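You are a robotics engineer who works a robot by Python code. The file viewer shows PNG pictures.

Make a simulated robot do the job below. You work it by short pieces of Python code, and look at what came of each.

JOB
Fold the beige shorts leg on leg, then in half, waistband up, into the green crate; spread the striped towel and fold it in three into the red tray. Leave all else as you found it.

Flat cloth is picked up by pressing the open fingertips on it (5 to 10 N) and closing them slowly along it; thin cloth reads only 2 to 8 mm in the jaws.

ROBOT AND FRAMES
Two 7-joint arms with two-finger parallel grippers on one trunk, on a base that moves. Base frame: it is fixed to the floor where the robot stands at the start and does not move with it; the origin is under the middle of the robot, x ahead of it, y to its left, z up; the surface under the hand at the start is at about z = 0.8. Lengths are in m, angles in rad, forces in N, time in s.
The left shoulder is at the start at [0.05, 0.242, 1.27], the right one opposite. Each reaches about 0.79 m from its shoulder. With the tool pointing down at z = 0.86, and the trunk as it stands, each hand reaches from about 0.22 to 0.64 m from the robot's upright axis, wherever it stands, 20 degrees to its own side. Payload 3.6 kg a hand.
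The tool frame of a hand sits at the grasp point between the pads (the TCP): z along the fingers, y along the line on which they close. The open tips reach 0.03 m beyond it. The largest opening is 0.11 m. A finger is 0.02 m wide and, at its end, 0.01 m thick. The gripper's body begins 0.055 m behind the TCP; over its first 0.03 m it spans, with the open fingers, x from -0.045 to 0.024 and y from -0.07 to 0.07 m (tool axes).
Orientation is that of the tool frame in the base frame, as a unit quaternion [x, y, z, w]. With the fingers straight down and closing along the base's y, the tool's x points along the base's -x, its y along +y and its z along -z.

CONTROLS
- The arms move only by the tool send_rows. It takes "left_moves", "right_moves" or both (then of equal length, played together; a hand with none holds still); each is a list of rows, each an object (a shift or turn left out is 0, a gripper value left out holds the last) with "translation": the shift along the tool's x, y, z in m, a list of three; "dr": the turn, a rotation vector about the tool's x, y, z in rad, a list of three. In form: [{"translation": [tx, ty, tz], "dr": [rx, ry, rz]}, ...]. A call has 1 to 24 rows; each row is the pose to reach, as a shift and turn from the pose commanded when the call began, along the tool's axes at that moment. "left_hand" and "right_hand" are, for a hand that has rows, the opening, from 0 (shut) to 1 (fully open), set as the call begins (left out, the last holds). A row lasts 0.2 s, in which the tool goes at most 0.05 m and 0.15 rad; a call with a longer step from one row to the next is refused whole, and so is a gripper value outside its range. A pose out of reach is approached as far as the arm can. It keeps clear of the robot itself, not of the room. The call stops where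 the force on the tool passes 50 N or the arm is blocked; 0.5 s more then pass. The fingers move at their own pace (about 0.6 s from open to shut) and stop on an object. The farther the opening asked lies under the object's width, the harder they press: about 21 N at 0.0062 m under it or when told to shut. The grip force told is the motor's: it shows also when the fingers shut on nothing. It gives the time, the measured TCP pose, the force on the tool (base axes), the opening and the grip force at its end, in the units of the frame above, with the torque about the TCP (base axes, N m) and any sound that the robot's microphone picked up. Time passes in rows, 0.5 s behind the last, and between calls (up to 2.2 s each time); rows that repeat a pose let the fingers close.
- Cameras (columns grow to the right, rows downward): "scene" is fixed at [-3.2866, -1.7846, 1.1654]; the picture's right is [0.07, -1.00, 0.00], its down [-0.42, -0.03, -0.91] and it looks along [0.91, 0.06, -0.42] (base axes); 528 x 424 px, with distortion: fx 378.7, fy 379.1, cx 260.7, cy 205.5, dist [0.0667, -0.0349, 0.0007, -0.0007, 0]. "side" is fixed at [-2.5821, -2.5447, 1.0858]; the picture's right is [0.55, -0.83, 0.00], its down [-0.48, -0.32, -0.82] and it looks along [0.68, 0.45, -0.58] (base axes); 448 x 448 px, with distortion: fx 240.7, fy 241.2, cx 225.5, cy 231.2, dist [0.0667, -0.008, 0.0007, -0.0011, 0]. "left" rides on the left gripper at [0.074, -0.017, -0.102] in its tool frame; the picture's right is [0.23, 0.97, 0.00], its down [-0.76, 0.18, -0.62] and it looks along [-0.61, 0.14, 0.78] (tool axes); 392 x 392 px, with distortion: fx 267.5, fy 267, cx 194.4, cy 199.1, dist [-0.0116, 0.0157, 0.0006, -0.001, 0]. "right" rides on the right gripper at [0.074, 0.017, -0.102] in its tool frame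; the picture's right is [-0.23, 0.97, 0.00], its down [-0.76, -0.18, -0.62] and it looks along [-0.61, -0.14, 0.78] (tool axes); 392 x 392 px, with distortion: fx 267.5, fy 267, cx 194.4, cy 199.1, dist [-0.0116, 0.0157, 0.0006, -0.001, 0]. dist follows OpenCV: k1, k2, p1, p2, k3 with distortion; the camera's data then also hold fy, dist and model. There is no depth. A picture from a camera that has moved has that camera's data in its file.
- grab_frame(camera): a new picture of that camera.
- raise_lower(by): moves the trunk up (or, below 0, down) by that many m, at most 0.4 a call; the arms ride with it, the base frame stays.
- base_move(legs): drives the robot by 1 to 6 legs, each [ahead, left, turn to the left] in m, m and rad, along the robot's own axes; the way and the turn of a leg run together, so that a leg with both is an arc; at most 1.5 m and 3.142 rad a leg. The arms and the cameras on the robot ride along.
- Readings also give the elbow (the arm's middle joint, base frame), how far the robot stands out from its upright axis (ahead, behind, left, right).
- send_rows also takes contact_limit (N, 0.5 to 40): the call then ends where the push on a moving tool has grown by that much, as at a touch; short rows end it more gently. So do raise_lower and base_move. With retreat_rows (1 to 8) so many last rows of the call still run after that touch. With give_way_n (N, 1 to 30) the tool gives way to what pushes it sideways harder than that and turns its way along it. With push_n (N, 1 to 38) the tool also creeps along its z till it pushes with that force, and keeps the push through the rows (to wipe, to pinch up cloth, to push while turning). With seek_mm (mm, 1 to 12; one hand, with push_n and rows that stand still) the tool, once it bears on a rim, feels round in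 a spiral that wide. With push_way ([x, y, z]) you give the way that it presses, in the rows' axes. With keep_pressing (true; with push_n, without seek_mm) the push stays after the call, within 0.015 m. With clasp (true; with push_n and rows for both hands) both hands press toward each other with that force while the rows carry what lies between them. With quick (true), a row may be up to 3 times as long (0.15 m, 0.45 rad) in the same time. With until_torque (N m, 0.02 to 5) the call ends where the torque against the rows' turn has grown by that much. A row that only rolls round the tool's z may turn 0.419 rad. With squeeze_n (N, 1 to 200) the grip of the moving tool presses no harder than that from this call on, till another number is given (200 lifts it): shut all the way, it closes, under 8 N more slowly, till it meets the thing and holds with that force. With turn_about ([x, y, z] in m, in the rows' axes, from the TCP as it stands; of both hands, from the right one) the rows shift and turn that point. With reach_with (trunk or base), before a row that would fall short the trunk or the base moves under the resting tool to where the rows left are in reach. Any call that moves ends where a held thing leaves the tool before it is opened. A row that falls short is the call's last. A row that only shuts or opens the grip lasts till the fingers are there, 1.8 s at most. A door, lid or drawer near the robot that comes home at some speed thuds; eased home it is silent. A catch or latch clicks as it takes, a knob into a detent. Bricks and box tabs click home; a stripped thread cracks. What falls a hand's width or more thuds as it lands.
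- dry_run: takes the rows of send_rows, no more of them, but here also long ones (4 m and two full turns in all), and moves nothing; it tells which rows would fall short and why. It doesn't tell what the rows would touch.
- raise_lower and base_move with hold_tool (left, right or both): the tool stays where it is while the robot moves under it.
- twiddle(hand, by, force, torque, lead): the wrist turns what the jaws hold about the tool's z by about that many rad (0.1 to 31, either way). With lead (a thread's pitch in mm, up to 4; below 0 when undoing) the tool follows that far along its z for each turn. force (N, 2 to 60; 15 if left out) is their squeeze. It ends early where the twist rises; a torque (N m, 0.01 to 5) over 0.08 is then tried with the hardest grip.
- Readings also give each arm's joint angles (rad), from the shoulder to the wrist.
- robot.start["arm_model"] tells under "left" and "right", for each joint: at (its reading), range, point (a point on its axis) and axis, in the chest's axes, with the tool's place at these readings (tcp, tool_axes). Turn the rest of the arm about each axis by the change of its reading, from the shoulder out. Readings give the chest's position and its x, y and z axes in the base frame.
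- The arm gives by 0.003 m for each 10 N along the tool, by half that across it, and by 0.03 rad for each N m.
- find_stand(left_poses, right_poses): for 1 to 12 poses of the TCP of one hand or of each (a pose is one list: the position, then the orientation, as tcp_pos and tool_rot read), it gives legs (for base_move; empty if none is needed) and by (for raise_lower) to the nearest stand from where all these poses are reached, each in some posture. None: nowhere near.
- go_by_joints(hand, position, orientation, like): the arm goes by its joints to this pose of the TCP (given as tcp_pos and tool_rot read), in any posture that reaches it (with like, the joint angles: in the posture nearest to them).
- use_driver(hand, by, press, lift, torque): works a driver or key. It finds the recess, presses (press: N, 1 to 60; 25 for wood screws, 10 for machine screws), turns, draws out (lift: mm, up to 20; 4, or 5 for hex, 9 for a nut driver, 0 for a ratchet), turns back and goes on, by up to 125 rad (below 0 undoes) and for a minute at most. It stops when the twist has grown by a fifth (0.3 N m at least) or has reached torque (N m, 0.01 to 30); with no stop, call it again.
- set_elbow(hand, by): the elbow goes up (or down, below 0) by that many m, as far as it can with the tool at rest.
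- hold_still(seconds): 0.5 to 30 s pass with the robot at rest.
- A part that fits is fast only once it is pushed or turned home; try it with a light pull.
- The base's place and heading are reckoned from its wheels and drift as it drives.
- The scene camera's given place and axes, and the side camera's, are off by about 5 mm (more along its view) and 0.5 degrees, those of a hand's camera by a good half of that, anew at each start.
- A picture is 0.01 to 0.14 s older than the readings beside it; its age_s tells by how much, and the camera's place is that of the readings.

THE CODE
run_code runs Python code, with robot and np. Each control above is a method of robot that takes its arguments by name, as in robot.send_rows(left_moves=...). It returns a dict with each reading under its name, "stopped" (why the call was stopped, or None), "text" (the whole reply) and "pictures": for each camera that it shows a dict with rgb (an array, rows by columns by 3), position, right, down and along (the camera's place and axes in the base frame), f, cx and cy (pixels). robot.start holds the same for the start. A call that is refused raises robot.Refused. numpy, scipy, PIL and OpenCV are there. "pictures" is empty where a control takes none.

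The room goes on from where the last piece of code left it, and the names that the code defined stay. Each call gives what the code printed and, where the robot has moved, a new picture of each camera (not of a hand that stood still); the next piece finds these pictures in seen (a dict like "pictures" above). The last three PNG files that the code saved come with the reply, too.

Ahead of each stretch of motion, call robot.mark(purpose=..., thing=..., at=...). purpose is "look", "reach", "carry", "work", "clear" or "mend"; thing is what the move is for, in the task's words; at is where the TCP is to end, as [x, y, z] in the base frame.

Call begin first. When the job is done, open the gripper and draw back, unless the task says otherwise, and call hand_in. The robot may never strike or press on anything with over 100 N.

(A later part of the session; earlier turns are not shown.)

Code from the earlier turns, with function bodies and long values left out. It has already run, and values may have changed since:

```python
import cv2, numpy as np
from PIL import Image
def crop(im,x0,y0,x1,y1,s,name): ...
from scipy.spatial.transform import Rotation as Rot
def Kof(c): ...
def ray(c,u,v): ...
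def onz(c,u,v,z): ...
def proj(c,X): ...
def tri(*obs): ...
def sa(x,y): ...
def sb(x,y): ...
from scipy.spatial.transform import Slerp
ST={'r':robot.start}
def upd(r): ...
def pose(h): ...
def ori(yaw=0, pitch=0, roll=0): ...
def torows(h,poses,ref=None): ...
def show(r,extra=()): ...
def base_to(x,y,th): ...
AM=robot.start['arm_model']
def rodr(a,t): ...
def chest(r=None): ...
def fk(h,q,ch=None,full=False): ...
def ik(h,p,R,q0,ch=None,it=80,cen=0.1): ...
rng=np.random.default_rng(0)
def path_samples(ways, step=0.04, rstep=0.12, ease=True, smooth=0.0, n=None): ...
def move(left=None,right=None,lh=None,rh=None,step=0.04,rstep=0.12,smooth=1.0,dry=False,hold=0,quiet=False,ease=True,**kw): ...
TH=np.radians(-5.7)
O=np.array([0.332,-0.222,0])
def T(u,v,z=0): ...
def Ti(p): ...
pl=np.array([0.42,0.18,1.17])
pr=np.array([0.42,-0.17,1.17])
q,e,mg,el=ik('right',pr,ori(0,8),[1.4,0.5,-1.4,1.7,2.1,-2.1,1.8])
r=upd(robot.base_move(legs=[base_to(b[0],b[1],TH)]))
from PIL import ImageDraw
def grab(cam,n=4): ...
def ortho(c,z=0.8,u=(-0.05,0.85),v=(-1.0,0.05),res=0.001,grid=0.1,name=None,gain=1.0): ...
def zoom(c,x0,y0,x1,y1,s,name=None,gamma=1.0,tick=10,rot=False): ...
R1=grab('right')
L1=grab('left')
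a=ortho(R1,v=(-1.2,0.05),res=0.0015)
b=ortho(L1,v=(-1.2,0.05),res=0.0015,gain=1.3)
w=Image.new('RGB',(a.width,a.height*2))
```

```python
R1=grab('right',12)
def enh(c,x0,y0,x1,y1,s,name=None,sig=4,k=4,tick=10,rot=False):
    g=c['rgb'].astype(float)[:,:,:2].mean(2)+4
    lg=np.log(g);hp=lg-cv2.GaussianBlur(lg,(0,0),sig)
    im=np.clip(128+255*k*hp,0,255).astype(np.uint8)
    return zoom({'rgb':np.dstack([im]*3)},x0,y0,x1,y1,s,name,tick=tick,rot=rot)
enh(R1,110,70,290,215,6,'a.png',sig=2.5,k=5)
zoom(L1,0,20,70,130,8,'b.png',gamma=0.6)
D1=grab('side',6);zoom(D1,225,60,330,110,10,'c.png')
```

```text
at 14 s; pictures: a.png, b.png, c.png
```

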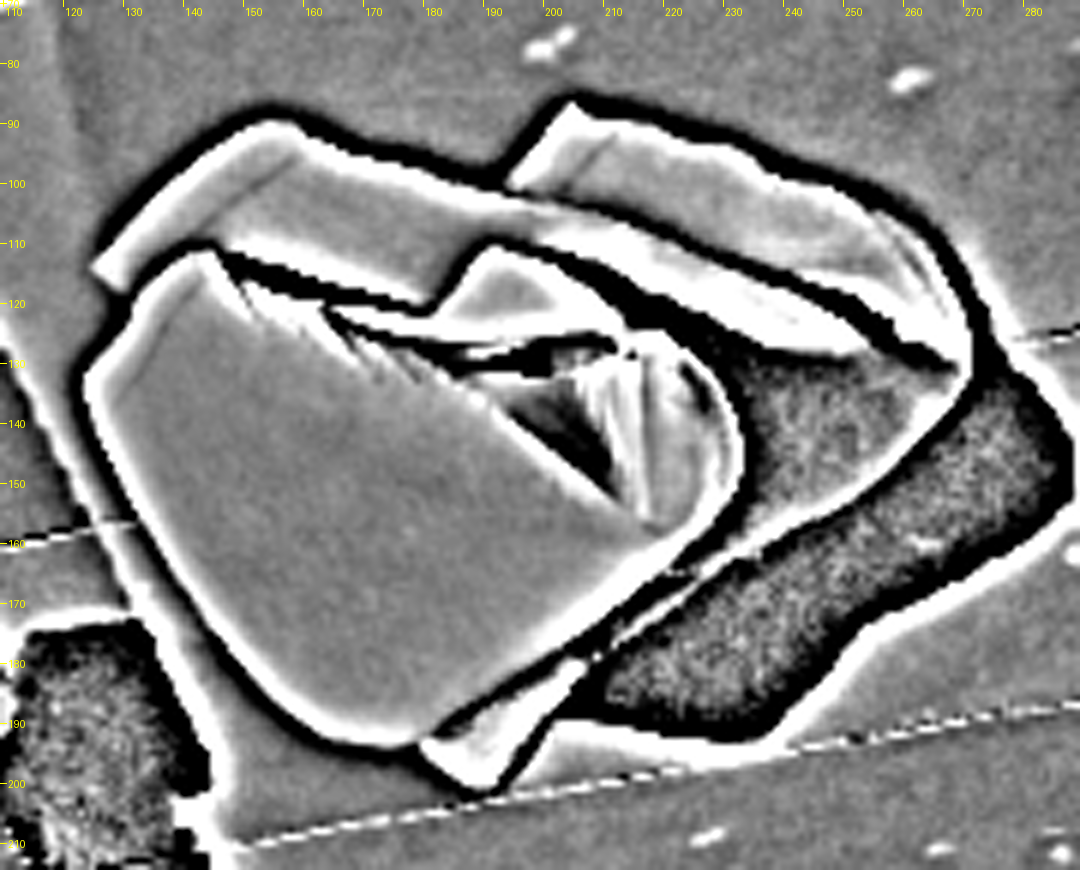

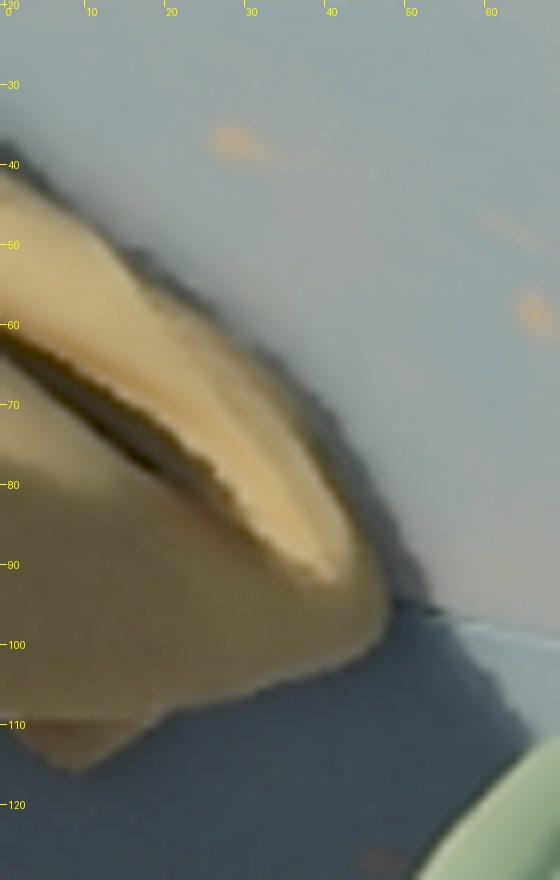

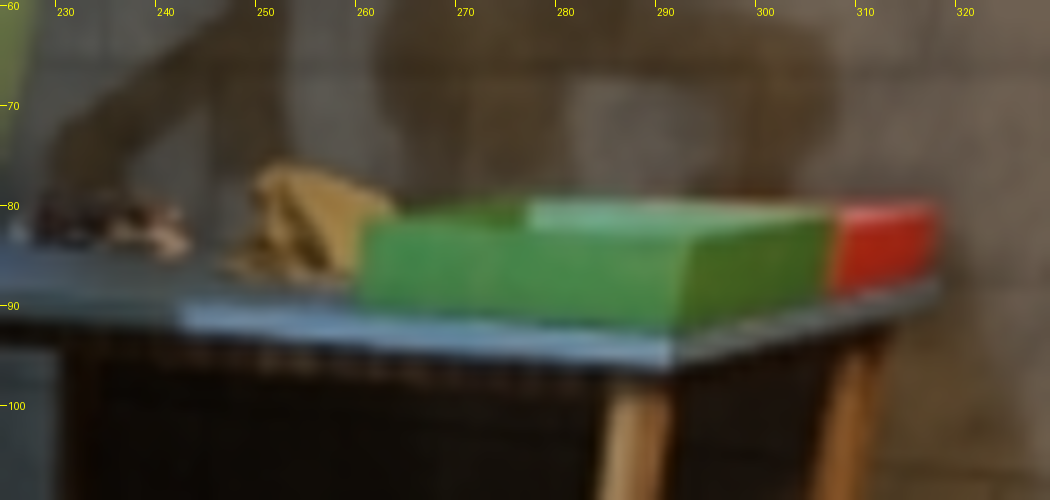

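```python
YW=np.degrees(TH)
def oT(yaw=0,pitch=0,roll=0): return ori(YW+yaw,pitch,roll)
def mark(purpose,thing,at): robot.mark(purpose=purpose,thing=thing,at=[float(x) for x in at])
p=T(0.27,-0.72,1.03)
mark('reach','beige shorts',p)
move(right=(p,oT(8,0)))
R2=grab('right',10)
zoom(R2,40,20,340,250,3.6,'a.png',tick=20);enh(R2,40,20,340,250,3.6,'b.png',sig=3,k=5,tick=20)
```

```text
left: p=[ 0.4285 -0.5153  1.17  ] F=[0.0, 0.0, -0.1] w=0.11 ff=0.1 elb=[0.3209, -0.2461, 1.2629] q=[1.58, 0.771, -1.18, 2.108, 2.347, -2.32, 2.145]
right: p=[ 0.5292 -0.9644  1.0299] F=[0.0, 0.3, 0.0] w=0.11 ff=0.1 elb=[0.2731, -1.097, 1.2542] q=[1.604, 0.67, -1.649, 1.326, 2.096, -1.745, 1.08]
t=16.5 stopped=None base=[-0.0032, -0.6641, -0.081] chest=[0.0249, -0.6634, 1.2712]
  > right joints allow a turn about the tool's z of: [2.269, -4.538]
at 17 s; pictures: scene, right, side, a.png, b.png
```

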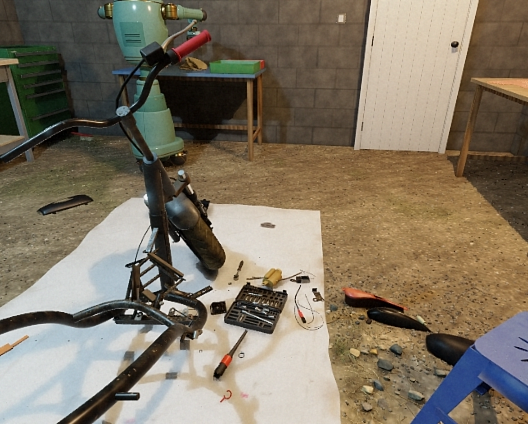

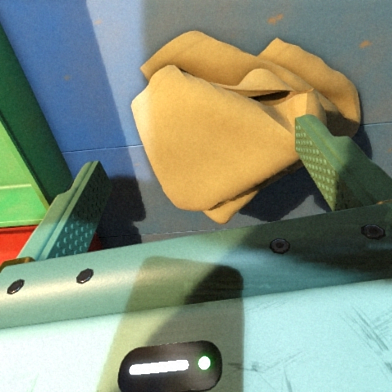

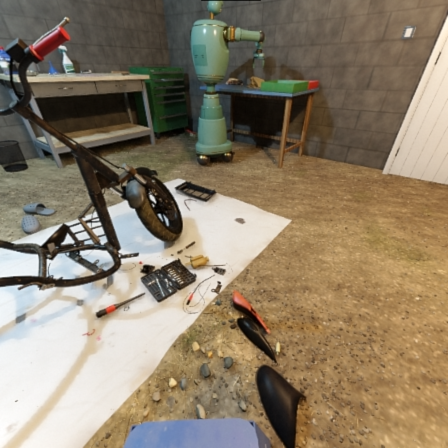

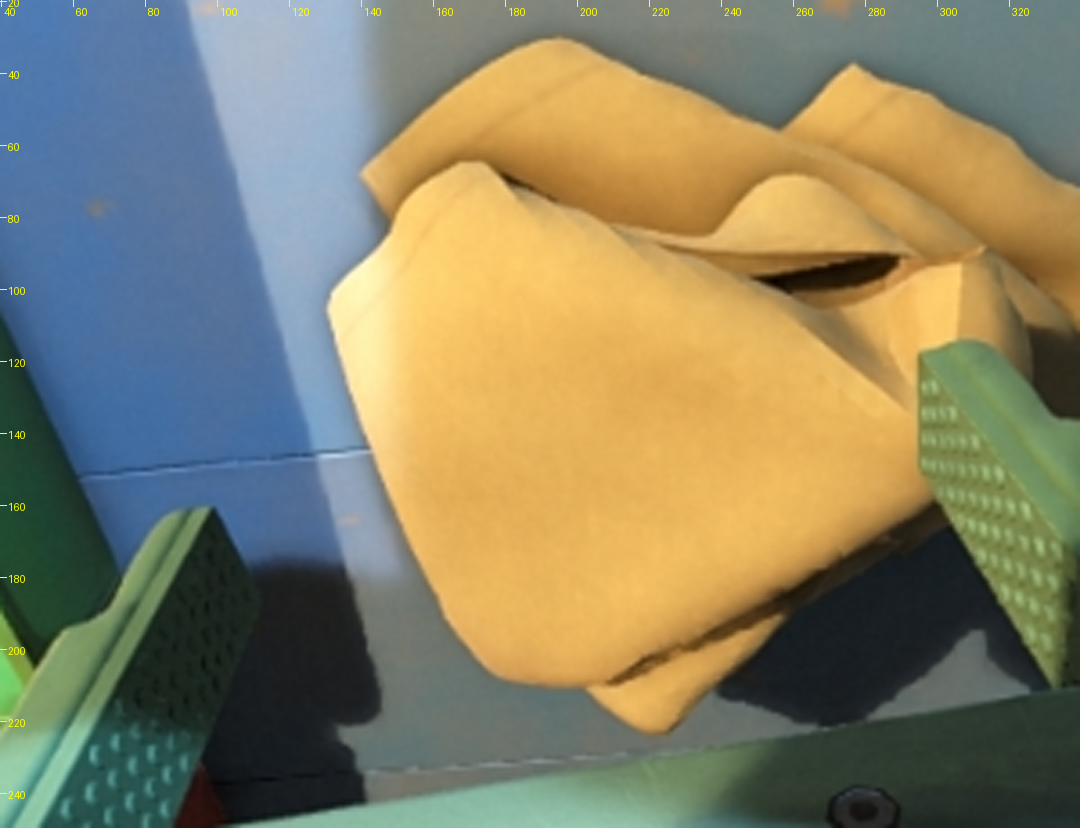

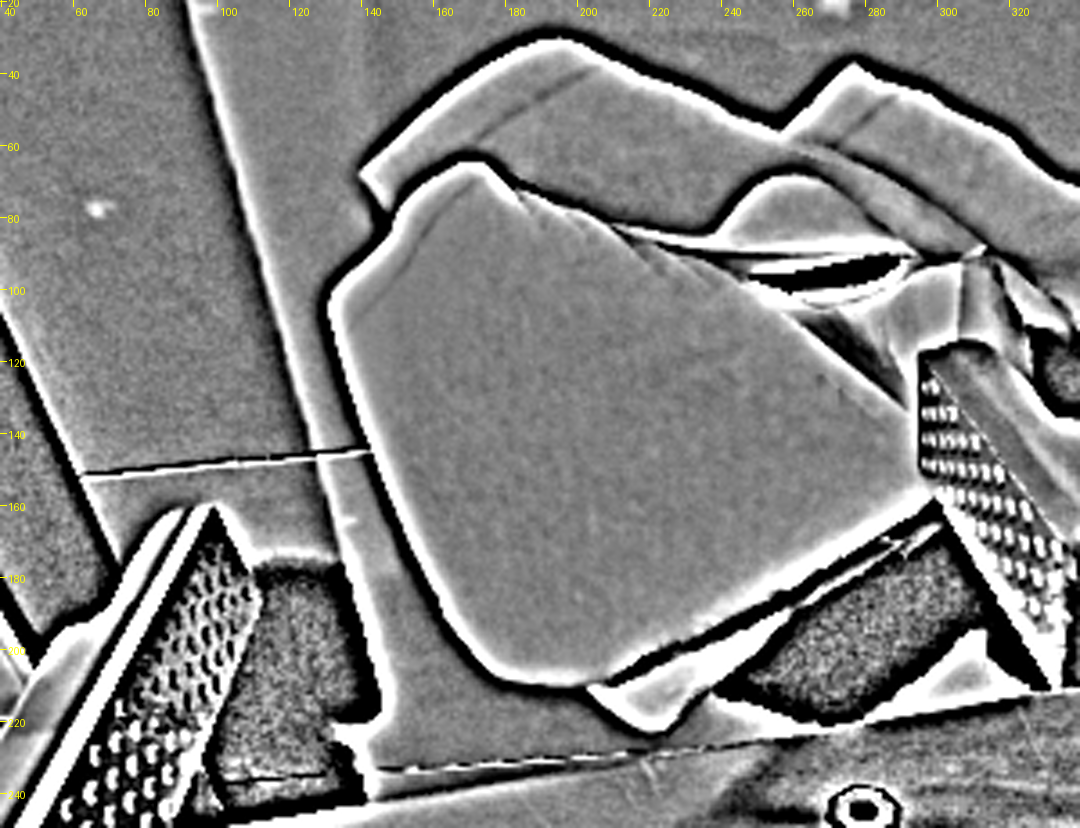

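```python
F={'hemA corner':((125.3,114.2),(139.7,68)),'hemA top':((155,89.5),(195,30.5)),'hemB corner':((204.8,86.8),(276.8,37.3)),'top hem a':((143,111.5),(171,64.5)),'top hem b':((123.3,134),(131,102)),'peak':((219,125.3),(312.5,88.3)),'bump':((191,110.5),(259,68)),'far tip':((190,201),(221,223)),'spot1':((201,77),(272.5,21)),'slit end':((212,127),(289,91.5)),'far round':((170,194),(192,210))}
for k,(a,b) in F.items():
    X,e=tri((R1,*a),(R2,*b));print(k,Ti(X),e)
zoom(R1,0,0,392,260,2.7,'a.png',tick=20);zoom(R2,0,0,392,260,2.7,'b.png',tick=20)
```

```text
hemA corner [ 0.2612 -0.777   0.8078] [0.0011, 0.0011]
hemA top [ 0.2324 -0.7122  0.799 ] [0.0013, 0.0013]
hemB corner [ 0.2462 -0.6258  0.8005] [0.0007, 0.0007]
top hem a [ 0.2591 -0.7412  0.8165] [0.0008, 0.0008]
top hem b [ 0.2948 -0.7935  0.8161] [0.0012, 0.0012]
peak [ 0.2753 -0.6126  0.8852] [0.0002, 0.0002]
bump [ 0.2632 -0.6535  0.8439] [0.0013, 0.0013]
far tip [ 0.4491 -0.698   0.8707] [0.0007, 0.0007]
spot1 [ 0.232  -0.6295  0.7912] [0.0008, 0.0008]
slit end [ 0.2841 -0.6257  0.8676] [0.0024, 0.0024]
far round [ 0.4272 -0.7356  0.8633] [0.0003, 0.0003]
at 17 s; pictures: a.png, b.png
```

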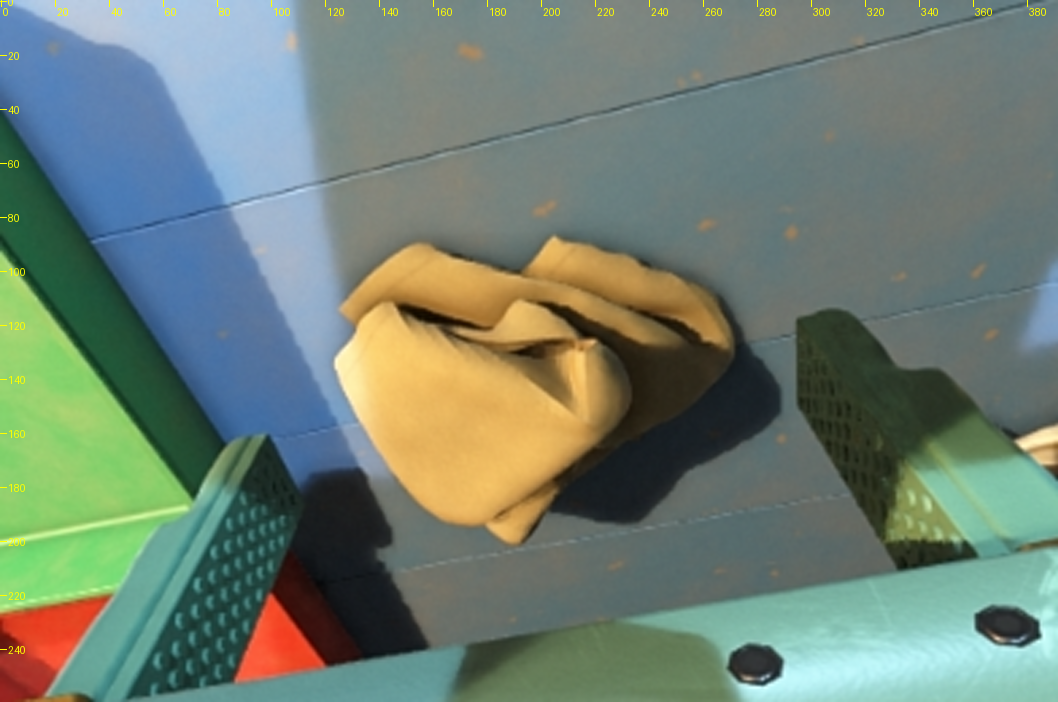

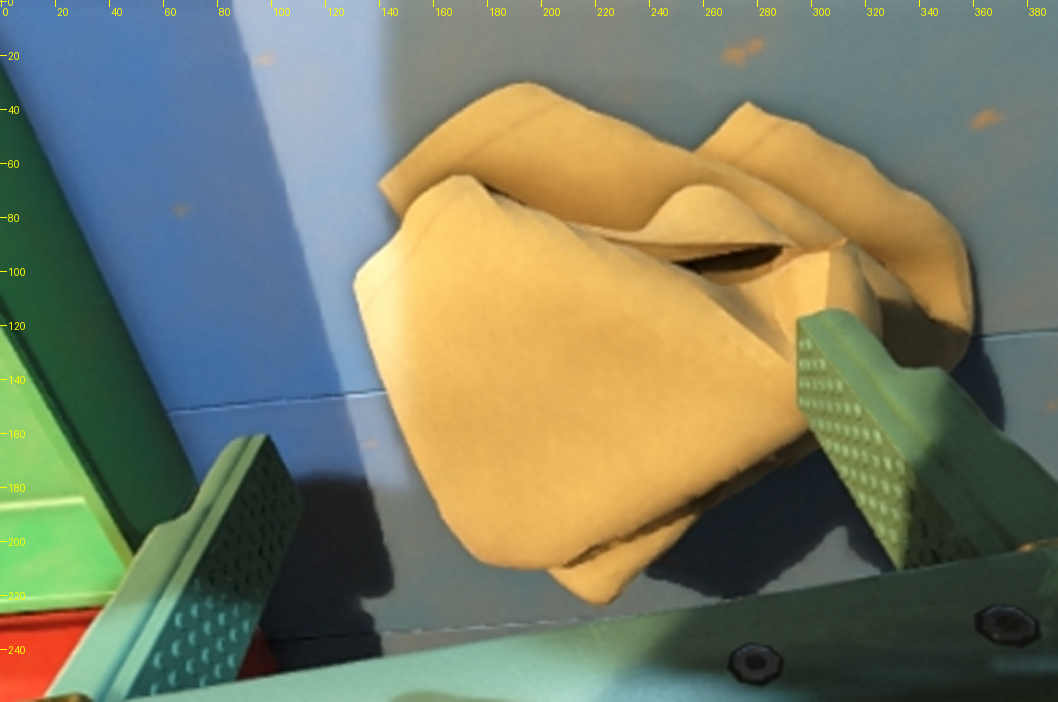

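```python
for h,v in (('right',-0.68),('left',-0.26)):
  for pitch in (0,20,40,60):
    q=[1.2,0.6,-1.4,1.5,1.7,-1.7,1.3];ok=[]
    for u in np.r_[np.arange(0.2,0.7,0.02)]:
        q,e,mg,el=ik(h,T(u,v,0.83),oT(0,pitch),q)
        if e<1e-3: ok.append(u)
    q=[1.2,0.6,-1.4,1.5,1.7,-1.7,1.3]
    for u in np.r_[np.arange(0.2,-0.2,-0.02)]:
        q,e,mg,el=ik(h,T(u,v,0.83),oT(0,pitch),q)
        if e<1e-3: ok.append(u)
    print(h,pitch,round(min(ok),2),round(max(ok),2))
for pitch in (0,20,40,60):
    q=[1.2,0.6,-1.4,1.5,1.7,-1.7,1.3];ok=[]
    for z in np.arange(0.9,1.7,0.02):
        q,e,mg,el=ik('right',T(0.2,-0.68,z),oT(0,pitch),q)
        if e<1e-3: ok.append(z)
    print(pitch,max(ok))
print(Ti([*ST['r']['robot x, y, heading'][:2],0]))
move(right=[(T(0.298,-0.782,0.88),oT(-14,0)),(T(0.298,-0.782,0.82),oT(-14,0))],dry=True)
```

```text
right 0 -0.18 0.3
right 20 -0.18 0.36
right 40 -0.18 0.4
right 60 -0.18 0.42
left 0 -0.18 0.3
left 20 -0.18 0.36
left 40 -0.18 0.4
left 60 -0.18 0.4
0 1.3000000000000003
20 1.4600000000000004
40 1.6200000000000006
60 1.6800000000000006
[-0.2896 -0.4732  0.    ]
dry 7 every row is in reach
at 17 s; pictures: scene, side
```

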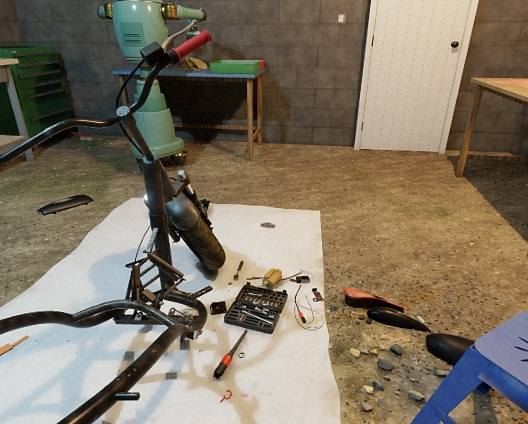

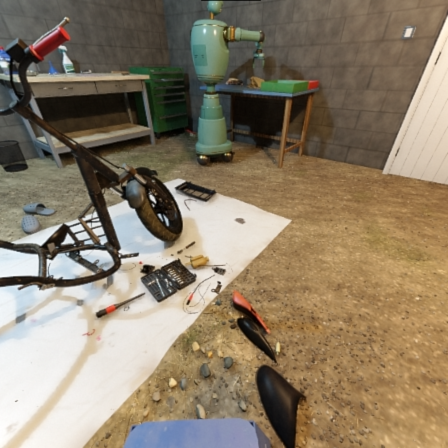

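```python
b=T(-0.205,-0.60)
p=T(0.298,-0.782,0.885)
mark('reach','beige shorts',p)
r=upd(robot.base_move(legs=[base_to(b[0],b[1],TH)],hold_tool='right'));show(r)
move(right=(p,oT(-14,0)),left=(T(0.17,-0.43,1.06),oT(-35,8)),rh=0.5,lh=0.5)
R3=grab('right',6);L3=grab('left',6)
def tips(h,w=None):
    p,R=pose(h);w=ST['r'][h+'_grip_width'] if w is None else w
    return np.array([p+R.apply([0,s*w/2,0.03]) for s in (-1,1)])
def ann(c,pts,box=(0,0,392,260),s=2.7,name=None,gamma=1.0,tick=20):
    im=zoom(c,*box,s,gamma=gamma,tick=tick);d=ImageDraw.Draw(im)
    for i,(x,y) in enumerate(proj(c,np.array(pts))):
        x=(x-box[0]+.5)*s;y=(y-box[1]+.5)*s;d.ellipse([x-3,y-3,x+3,y+3],outline=(255,0,0));d.text((x+4,y),str(i),fill=(255,0,0))
    if name: im.save(name)
    return im
t=tips('right');t2=t.copy();t2[:,2]=0.81
ann(R3,[*t,*t2,T(0.2948,-0.7935,0.8161),T(0.2612,-0.777,0.8078)],name='a.png');zoom(L3,0,0,392,260,2.7,'b.png',tick=20)
```

```text
left: p=[ 0.5018 -0.6581  1.1703] F=[-0.3, -0.2, 0.4] w=0.11 ff=0.1 elb=[0.4, -0.3869, 1.2632] q=[1.58, 0.771, -1.182, 2.108, 2.347, -2.32, 2.145]
right: p=[ 0.529  -0.9641  1.0315] F=[0.1, 0.0, 0.0] w=0.11 ff=0.0 elb=[0.3639, -1.1983, 1.266] q=[1.655, 0.515, -1.724, 1.672, 2.075, -1.705, 1.539]
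t=20.2 stopped=None base=[0.0715, -0.7996, -0.095] chest=[0.0964, -0.7996, 1.2711]
left: p=[ 0.4579 -0.6666  1.0598] F=[0.0, 0.1, 0.4] w=0.0554 ff=0.0 elb=[0.3701, -0.3829, 1.1551] q=[1.096, 0.77, -1.014, 2.25, 2.082, -2.283, 1.517]
right: p=[ 0.5505 -1.03    0.8845] F=[-0.2, 0.1, 0.2] w=0.0554 ff=0.1 elb=[0.347, -1.204, 1.1848] q=[1.367, 0.541, -1.763, 1.389, 1.785, -1.422, 1.562]
t=22.1 stopped=None base=[0.0714, -0.7995, -0.095] chest=[0.0963, -0.7999, 1.2714]
  > left joints allow a turn about the tool's z of: [4.887, -1.571]
  > right joints allow a turn about the tool's z of: [1.396, -4.538]
at 22 s; pictures: scene, right, left, side, a.png, b.png
```

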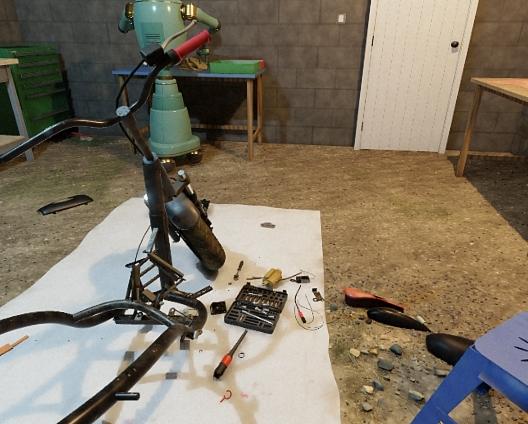

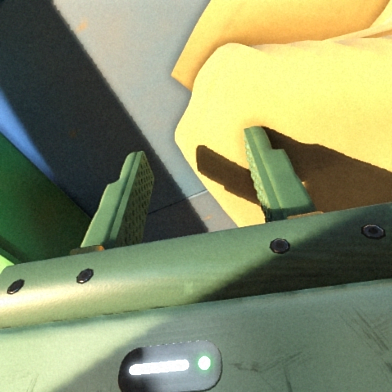

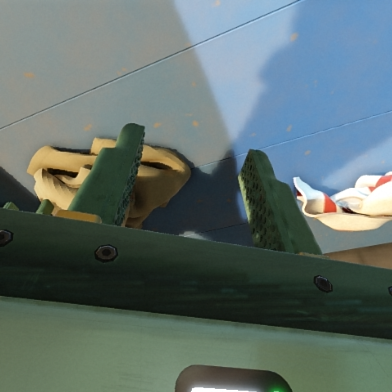

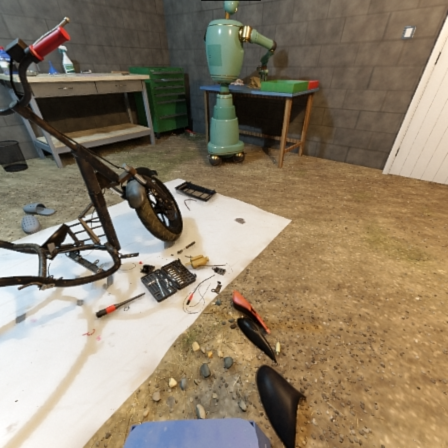

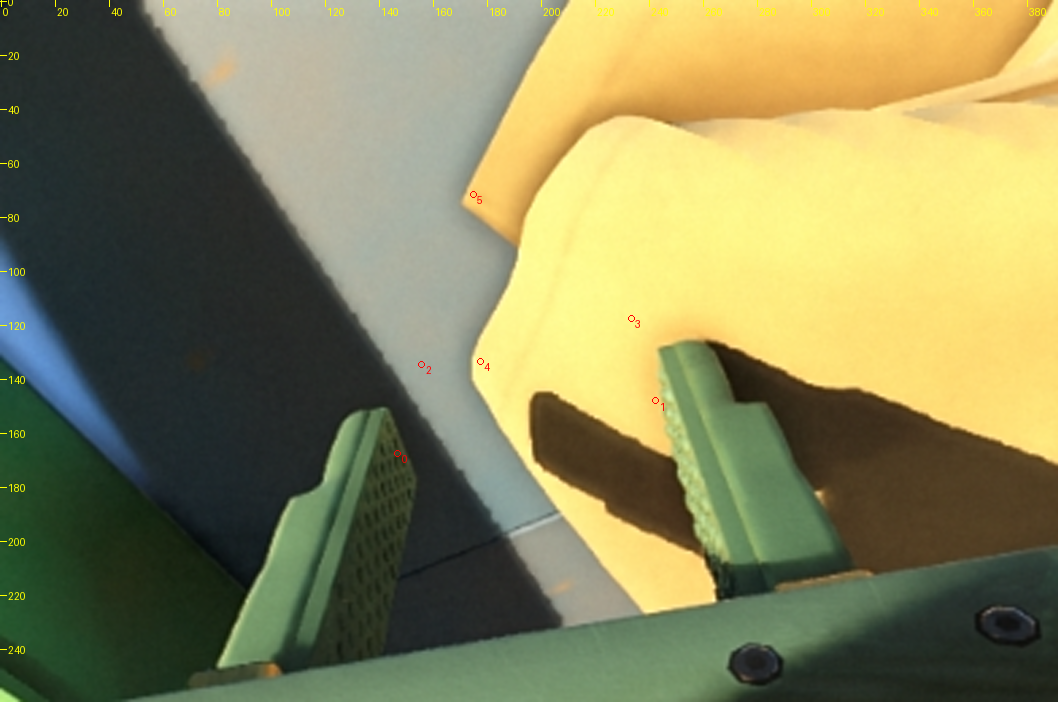

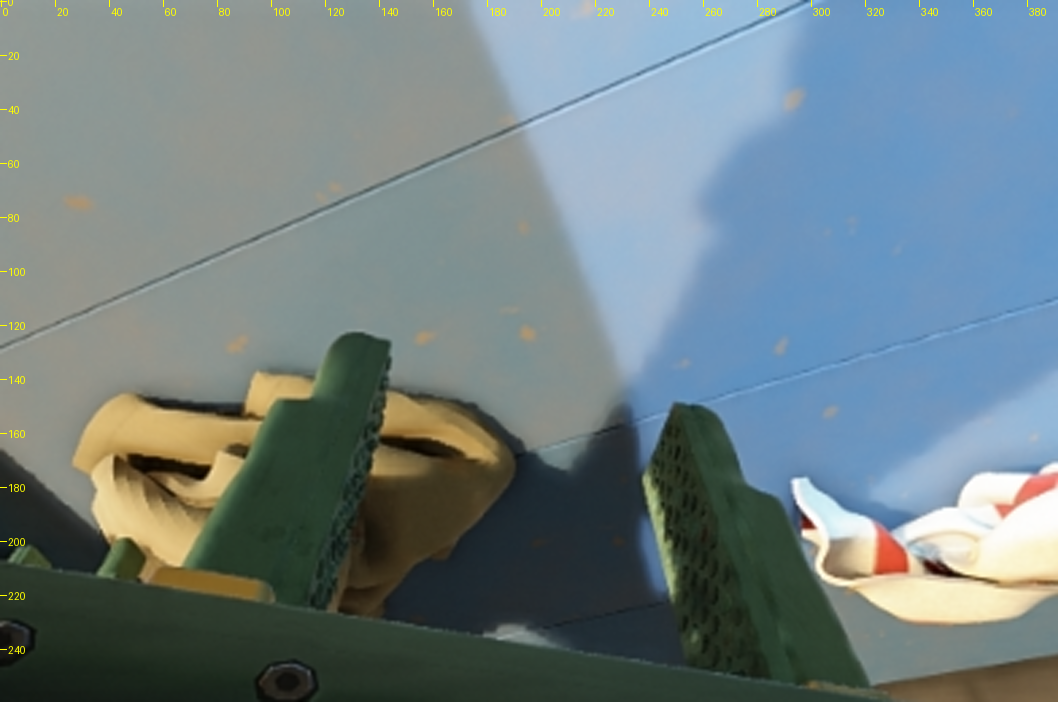

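```python
Z={'translation':[0,0,0],'dr':[0,0,0]}
def press(hs,n=7,rows=5,**kw):
    r=upd(robot.send_rows(**{h+'_moves':[Z]*rows for h in hs},push_n=n,**kw));show(r);return r
def pinch(hs,n=7,rows=7,sq=21,**kw):
    r=upd(robot.send_rows(**{h+'_moves':[Z]*rows for h in hs},**{h+'_hand':0 for h in hs},push_n=n,squeeze_n=sq,**kw));show(r);return r
p=T(0.302,-0.789,0.838)
mark('reach','beige shorts, hem corner',T(0.302,-0.789,0.825))
move(right=(p,oT(-14,0)),step=0.02)
press(['right'])
R4=grab('right',2);zoom(R4,0,0,392,260,2.7,'a.png',tick=20)
```

```text
left: p=[ 0.4579 -0.6662  1.06  ] F=[0.1, -0.1, 0.5] w=0.0554 ff=0.2 elb=[0.37, -0.383, 1.156] q=[1.096, 0.77, -1.014, 2.248, 2.08, -2.283, 1.518]
right: p=[ 0.5549 -1.0358  0.8402] F=[-0.7, 0.5, 4.9] w=0.0554 ff=0.2 elb=[0.3449, -1.191, 1.1581] q=[1.272, 0.497, -1.749, 1.257, 1.716, -1.328, 1.459]
t=23.3 stopped=None base=[0.0714, -0.7995, -0.095] chest=[0.0959, -0.7997, 1.2715]
  > right joints allow a turn about the tool's z of: [1.571, -4.363]
left: p=[ 0.4579 -0.6662  1.06  ] F=[0.1, 0.0, 0.3] w=0.0554 ff=0.1 elb=[0.37, -0.383, 1.156] q=[1.096, 0.77, -1.016, 2.248, 2.082, -2.283, 1.518]
right: p=[ 0.5548 -1.0361  0.8395] F=[-0.7, 0.8, 6.4] w=0.0554 ff=0.2 elb=[0.344, -1.1919, 1.1581] q=[1.271, 0.499, -1.749, 1.258, 1.712, -1.323, 1.457]
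t=24.6 stopped=None base=[0.0714, -0.7995, -0.095] chest=[0.096, -0.7996, 1.2714]
  > right joints allow a turn about the tool's z of: [1.571, -4.363]
at 25 s; pictures: scene, right, side, a.png
```

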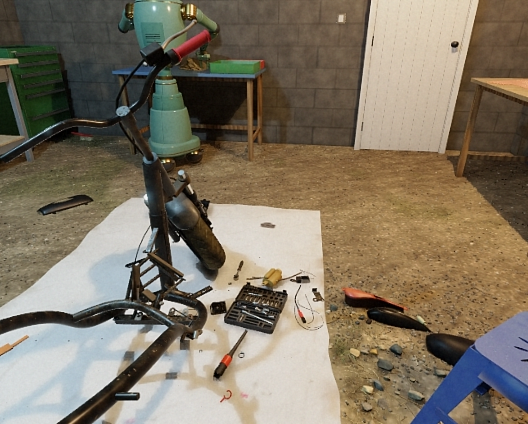

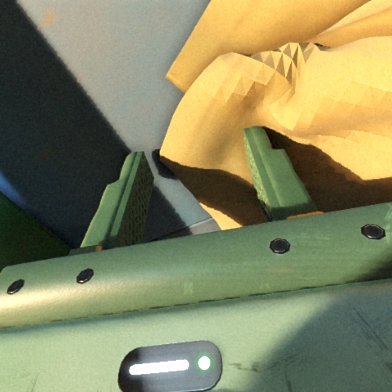

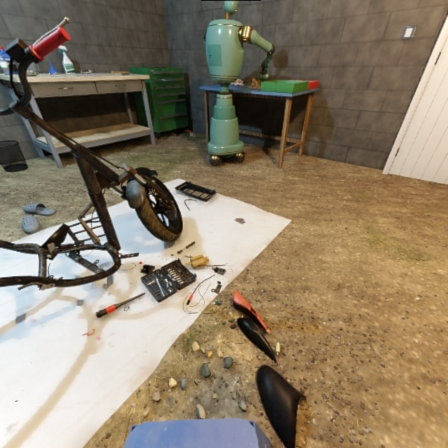

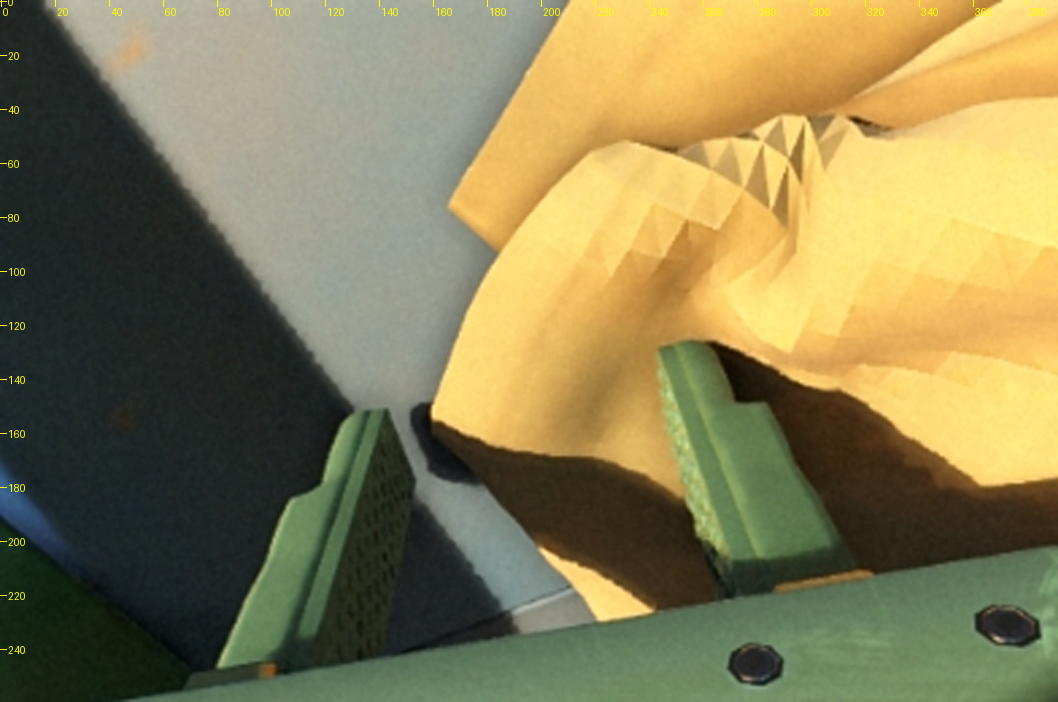

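```python
pinch(['right'])
R5=grab('right',2);zoom(R5,0,0,392,260,2.7,'a.png',tick=20)
```

```text
left: p=[ 0.4579 -0.6661  1.06  ] F=[-0.1, 0.1, 0.3] w=0.0554 ff=0.1 elb=[0.37, -0.383, 1.156] q=[1.096, 0.77, -1.016, 2.248, 2.082, -2.283, 1.518]
right: p=[ 0.555  -1.036   0.8374] F=[0.3, 1.3, 6.6] w=0.0042 ff=20.8 elb=[0.3442, -1.191, 1.1561] q=[1.265, 0.496, -1.747, 1.25, 1.709, -1.318, 1.456]
t=27.2 stopped=None base=[0.0714, -0.7995, -0.095] chest=[0.096, -0.7996, 1.2714]
  > right joints allow a turn about the tool's z of: [1.571, -4.363]
at 27 s; pictures: scene, right, side, a.png
```

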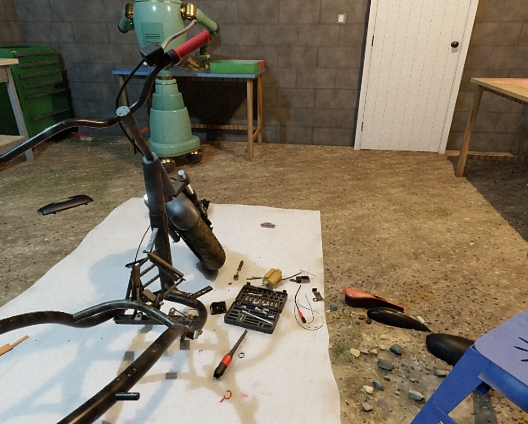

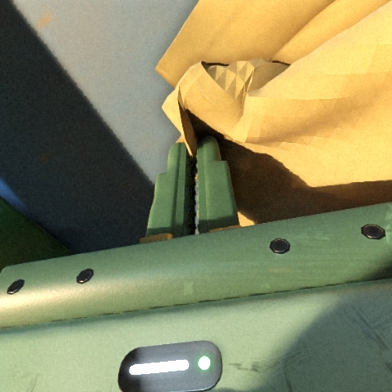

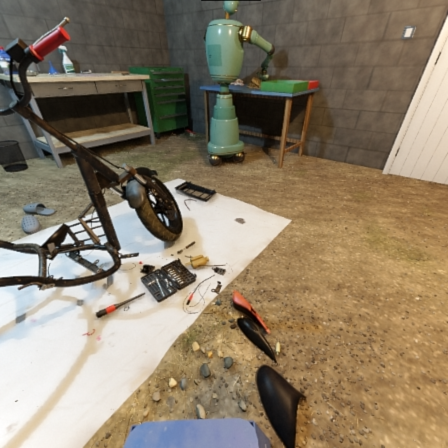

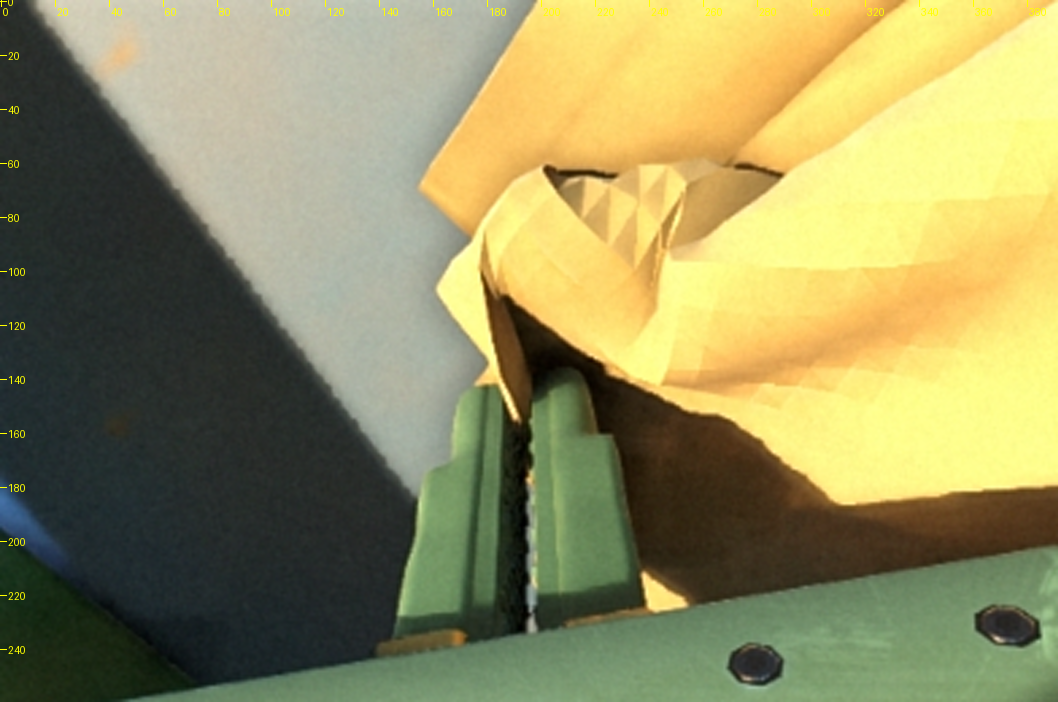

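```python
p=T(0.30,-0.80,1.06)
mark('work','beige shorts: lift to open the heap',p)
move(right=[(T(0.302,-0.79,0.9),oT(-14,0)),(p,oT(-5,0))],left=[(T(0.16,-0.44,1.06),oT(-40,14)),(T(0.15,-0.48,1.05),oT(-52,27))],lh=1.0,step=0.03)
R5=grab('right',3);L5=grab('left',5);zoom(L5,0,0,392,260,2.7,'a.png',tick=20);zoom(R5,0,0,392,260,2.7,'b.png',tick=20)
D1=grab('side',4);zoom(D1,215,20,330,110,9,'c.png')
```

```text
left: p=[ 0.4341 -0.7154  1.0499] F=[-0.1, 0.2, 0.3] w=0.11 ff=0.0 elb=[0.327, -0.397, 1.0798] q=[0.737, 0.686, -0.771, 2.426, 1.676, -2.075, 1.065]
right: p=[ 0.5526 -1.0472  1.0575] F=[0.1, 0.0, -0.8] w=0.0039 ff=21.0 elb=[0.3369, -1.2377, 1.275] q=[1.689, 0.672, -1.688, 1.599, 2.15, -1.782, 1.567]
t=29.6 stopped=None base=[0.0714, -0.7995, -0.095] chest=[0.0964, -0.8001, 1.2705]
  > left joints allow a turn about the tool's z of: [4.189, -1.92]
  > right joints allow a turn about the tool's z of: [1.92, -5.061]
at 31 s; pictures: scene, right, left, side, a.png, b.png, c.png
```

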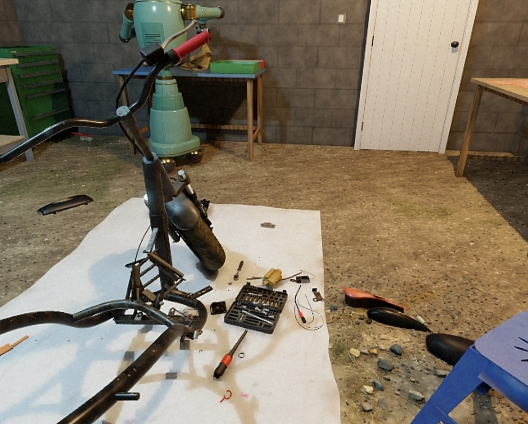

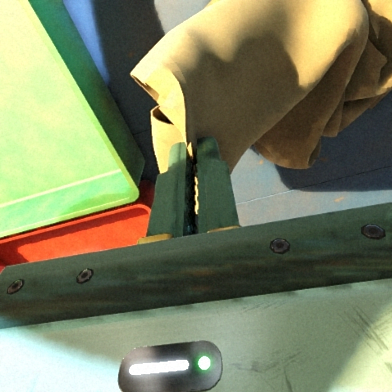

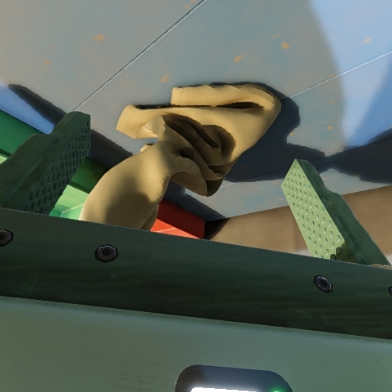

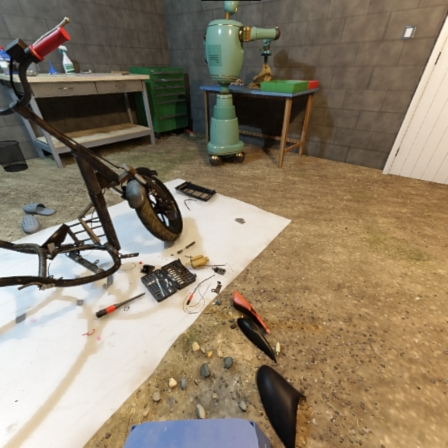

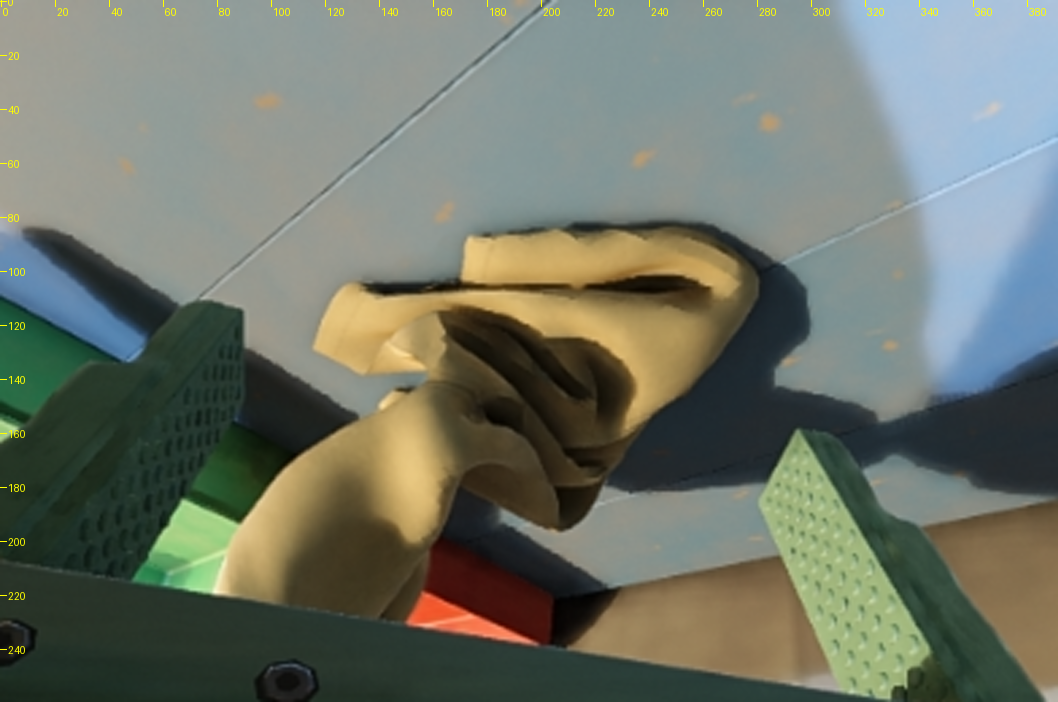

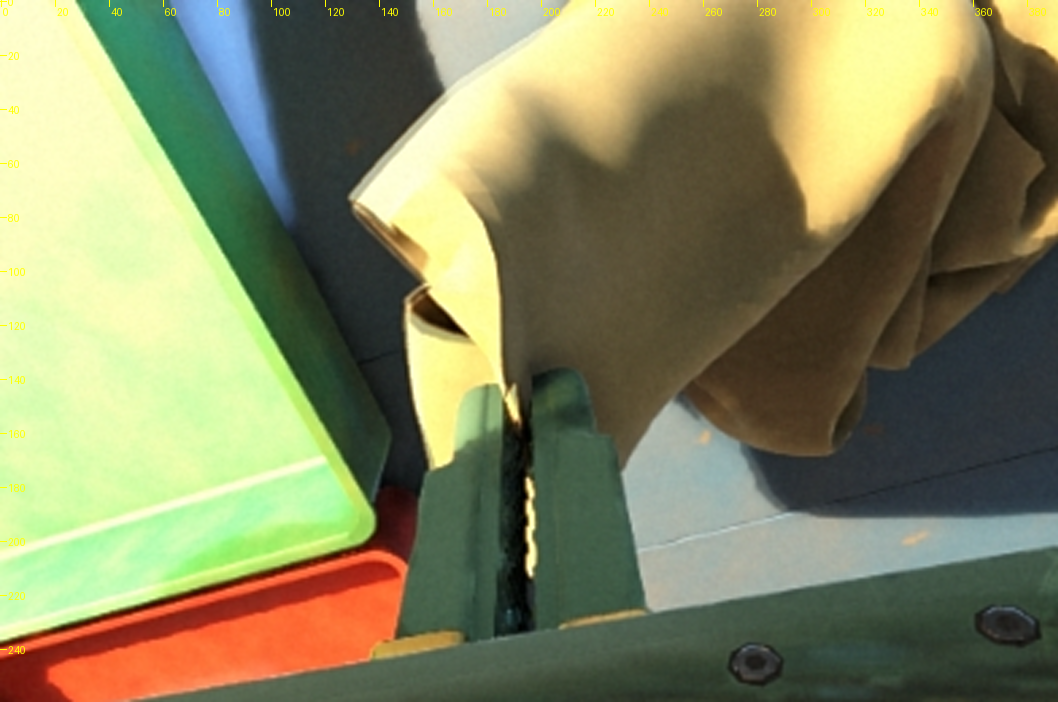

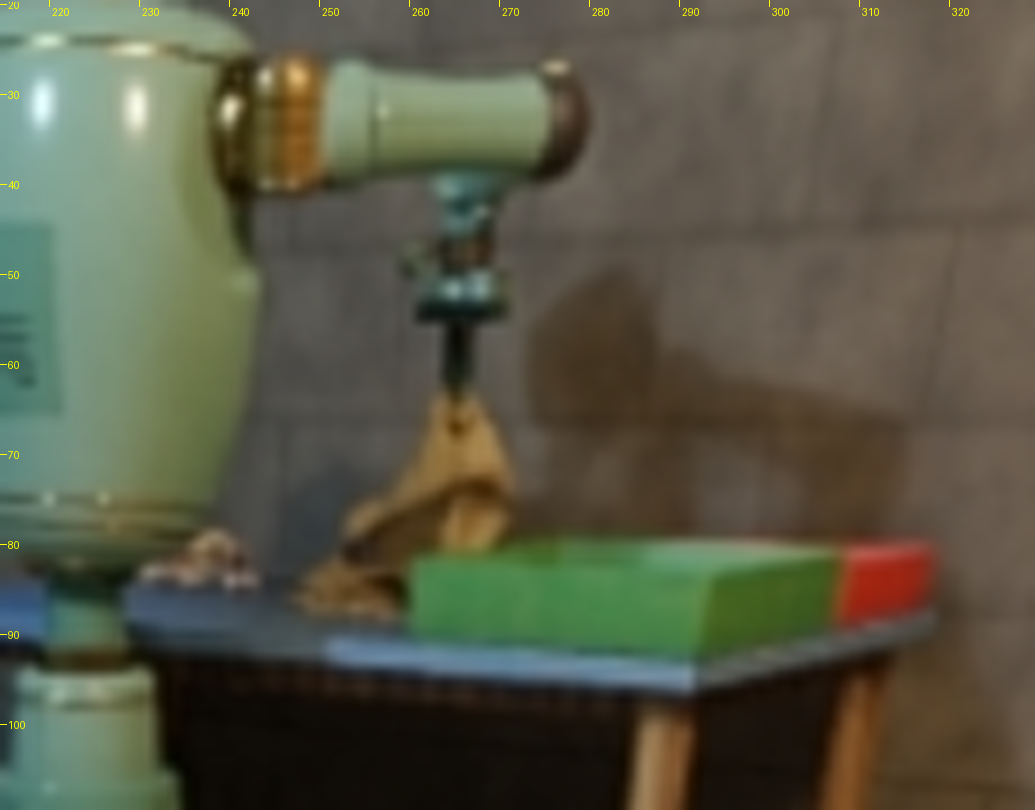

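```python
for uv in [(172.5,87.5),(171,103),(210,85),(250,84),(116.5,128)]: print(uv,Ti(onz(L5,*uv,0.802)))
print(*[Ti(x) if i==0 else x for i,x in enumerate(tri((L5,172.5,87.5),(R2,276.8,37.3)))])
c=Ti(onz(L5,172.5,87.5,0.802));e=Ti(onz(L5,220,85,0.802));d=(e-c)/np.linalg.norm(e-c);n=np.array([d[1],-d[0],0]);print(d,n)
yawB=np.degrees(np.arctan2(-d[0],d[1]));print(yawB)
g=c+0.014*d+0.012*n
p=T(g[0],g[1],0.875)
mark('reach','beige shorts, other hem corner',T(g[0],g[1],0.83))
move(left=[(T(g[0]-0.03,g[1]+0.03,0.94),oT(yawB-8,8)),(p,oT(yawB,0))],lh=0.5)
L6=grab('left',4);t=tips('left');t[:,2]=0.8
ann(L6,[*t,T(*c)],name='a.png')
```

```text
(172.5, 87.5) [ 0.2425 -0.6324  0.802 ]
(171, 103) [ 0.2627 -0.6556  0.802 ]
(210, 85) [ 0.2703 -0.5852  0.802 ]
(250, 84) [ 0.3007 -0.539   0.802 ]
(116.5, 128) [ 0.2488 -0.7815  0.802 ]
[ 0.2426 -0.6288  0.8061] [0.0024, 0.0024]
[0.522  0.8529 0.    ] [ 0.8529 -0.522   0.    ]
-31.46768461513142
left: p=[ 0.528  -0.8705  0.875 ] F=[0.0, -0.1, 0.3] w=0.0554 ff=0.0 elb=[0.37, -0.6289, 1.07] q=[0.908, -0.063, -1.066, 1.127, 1.347, -2.012, 1.073]
right: p=[ 0.5521 -1.0474  1.057 ] F=[0.2, -0.1, -0.7] w=0.0039 ff=21.3 elb=[0.3369, -1.2377, 1.275] q=[1.686, 0.672, -1.689, 1.6, 2.147, -1.778, 1.567]
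t=33.0 stopped=None base=[0.0714, -0.7995, -0.095] chest=[0.0965, -0.8, 1.2714]
  > left joints allow a turn about the tool's z of: [4.014, -2.094]
at 33 s; pictures: scene, left, side, a.png
```

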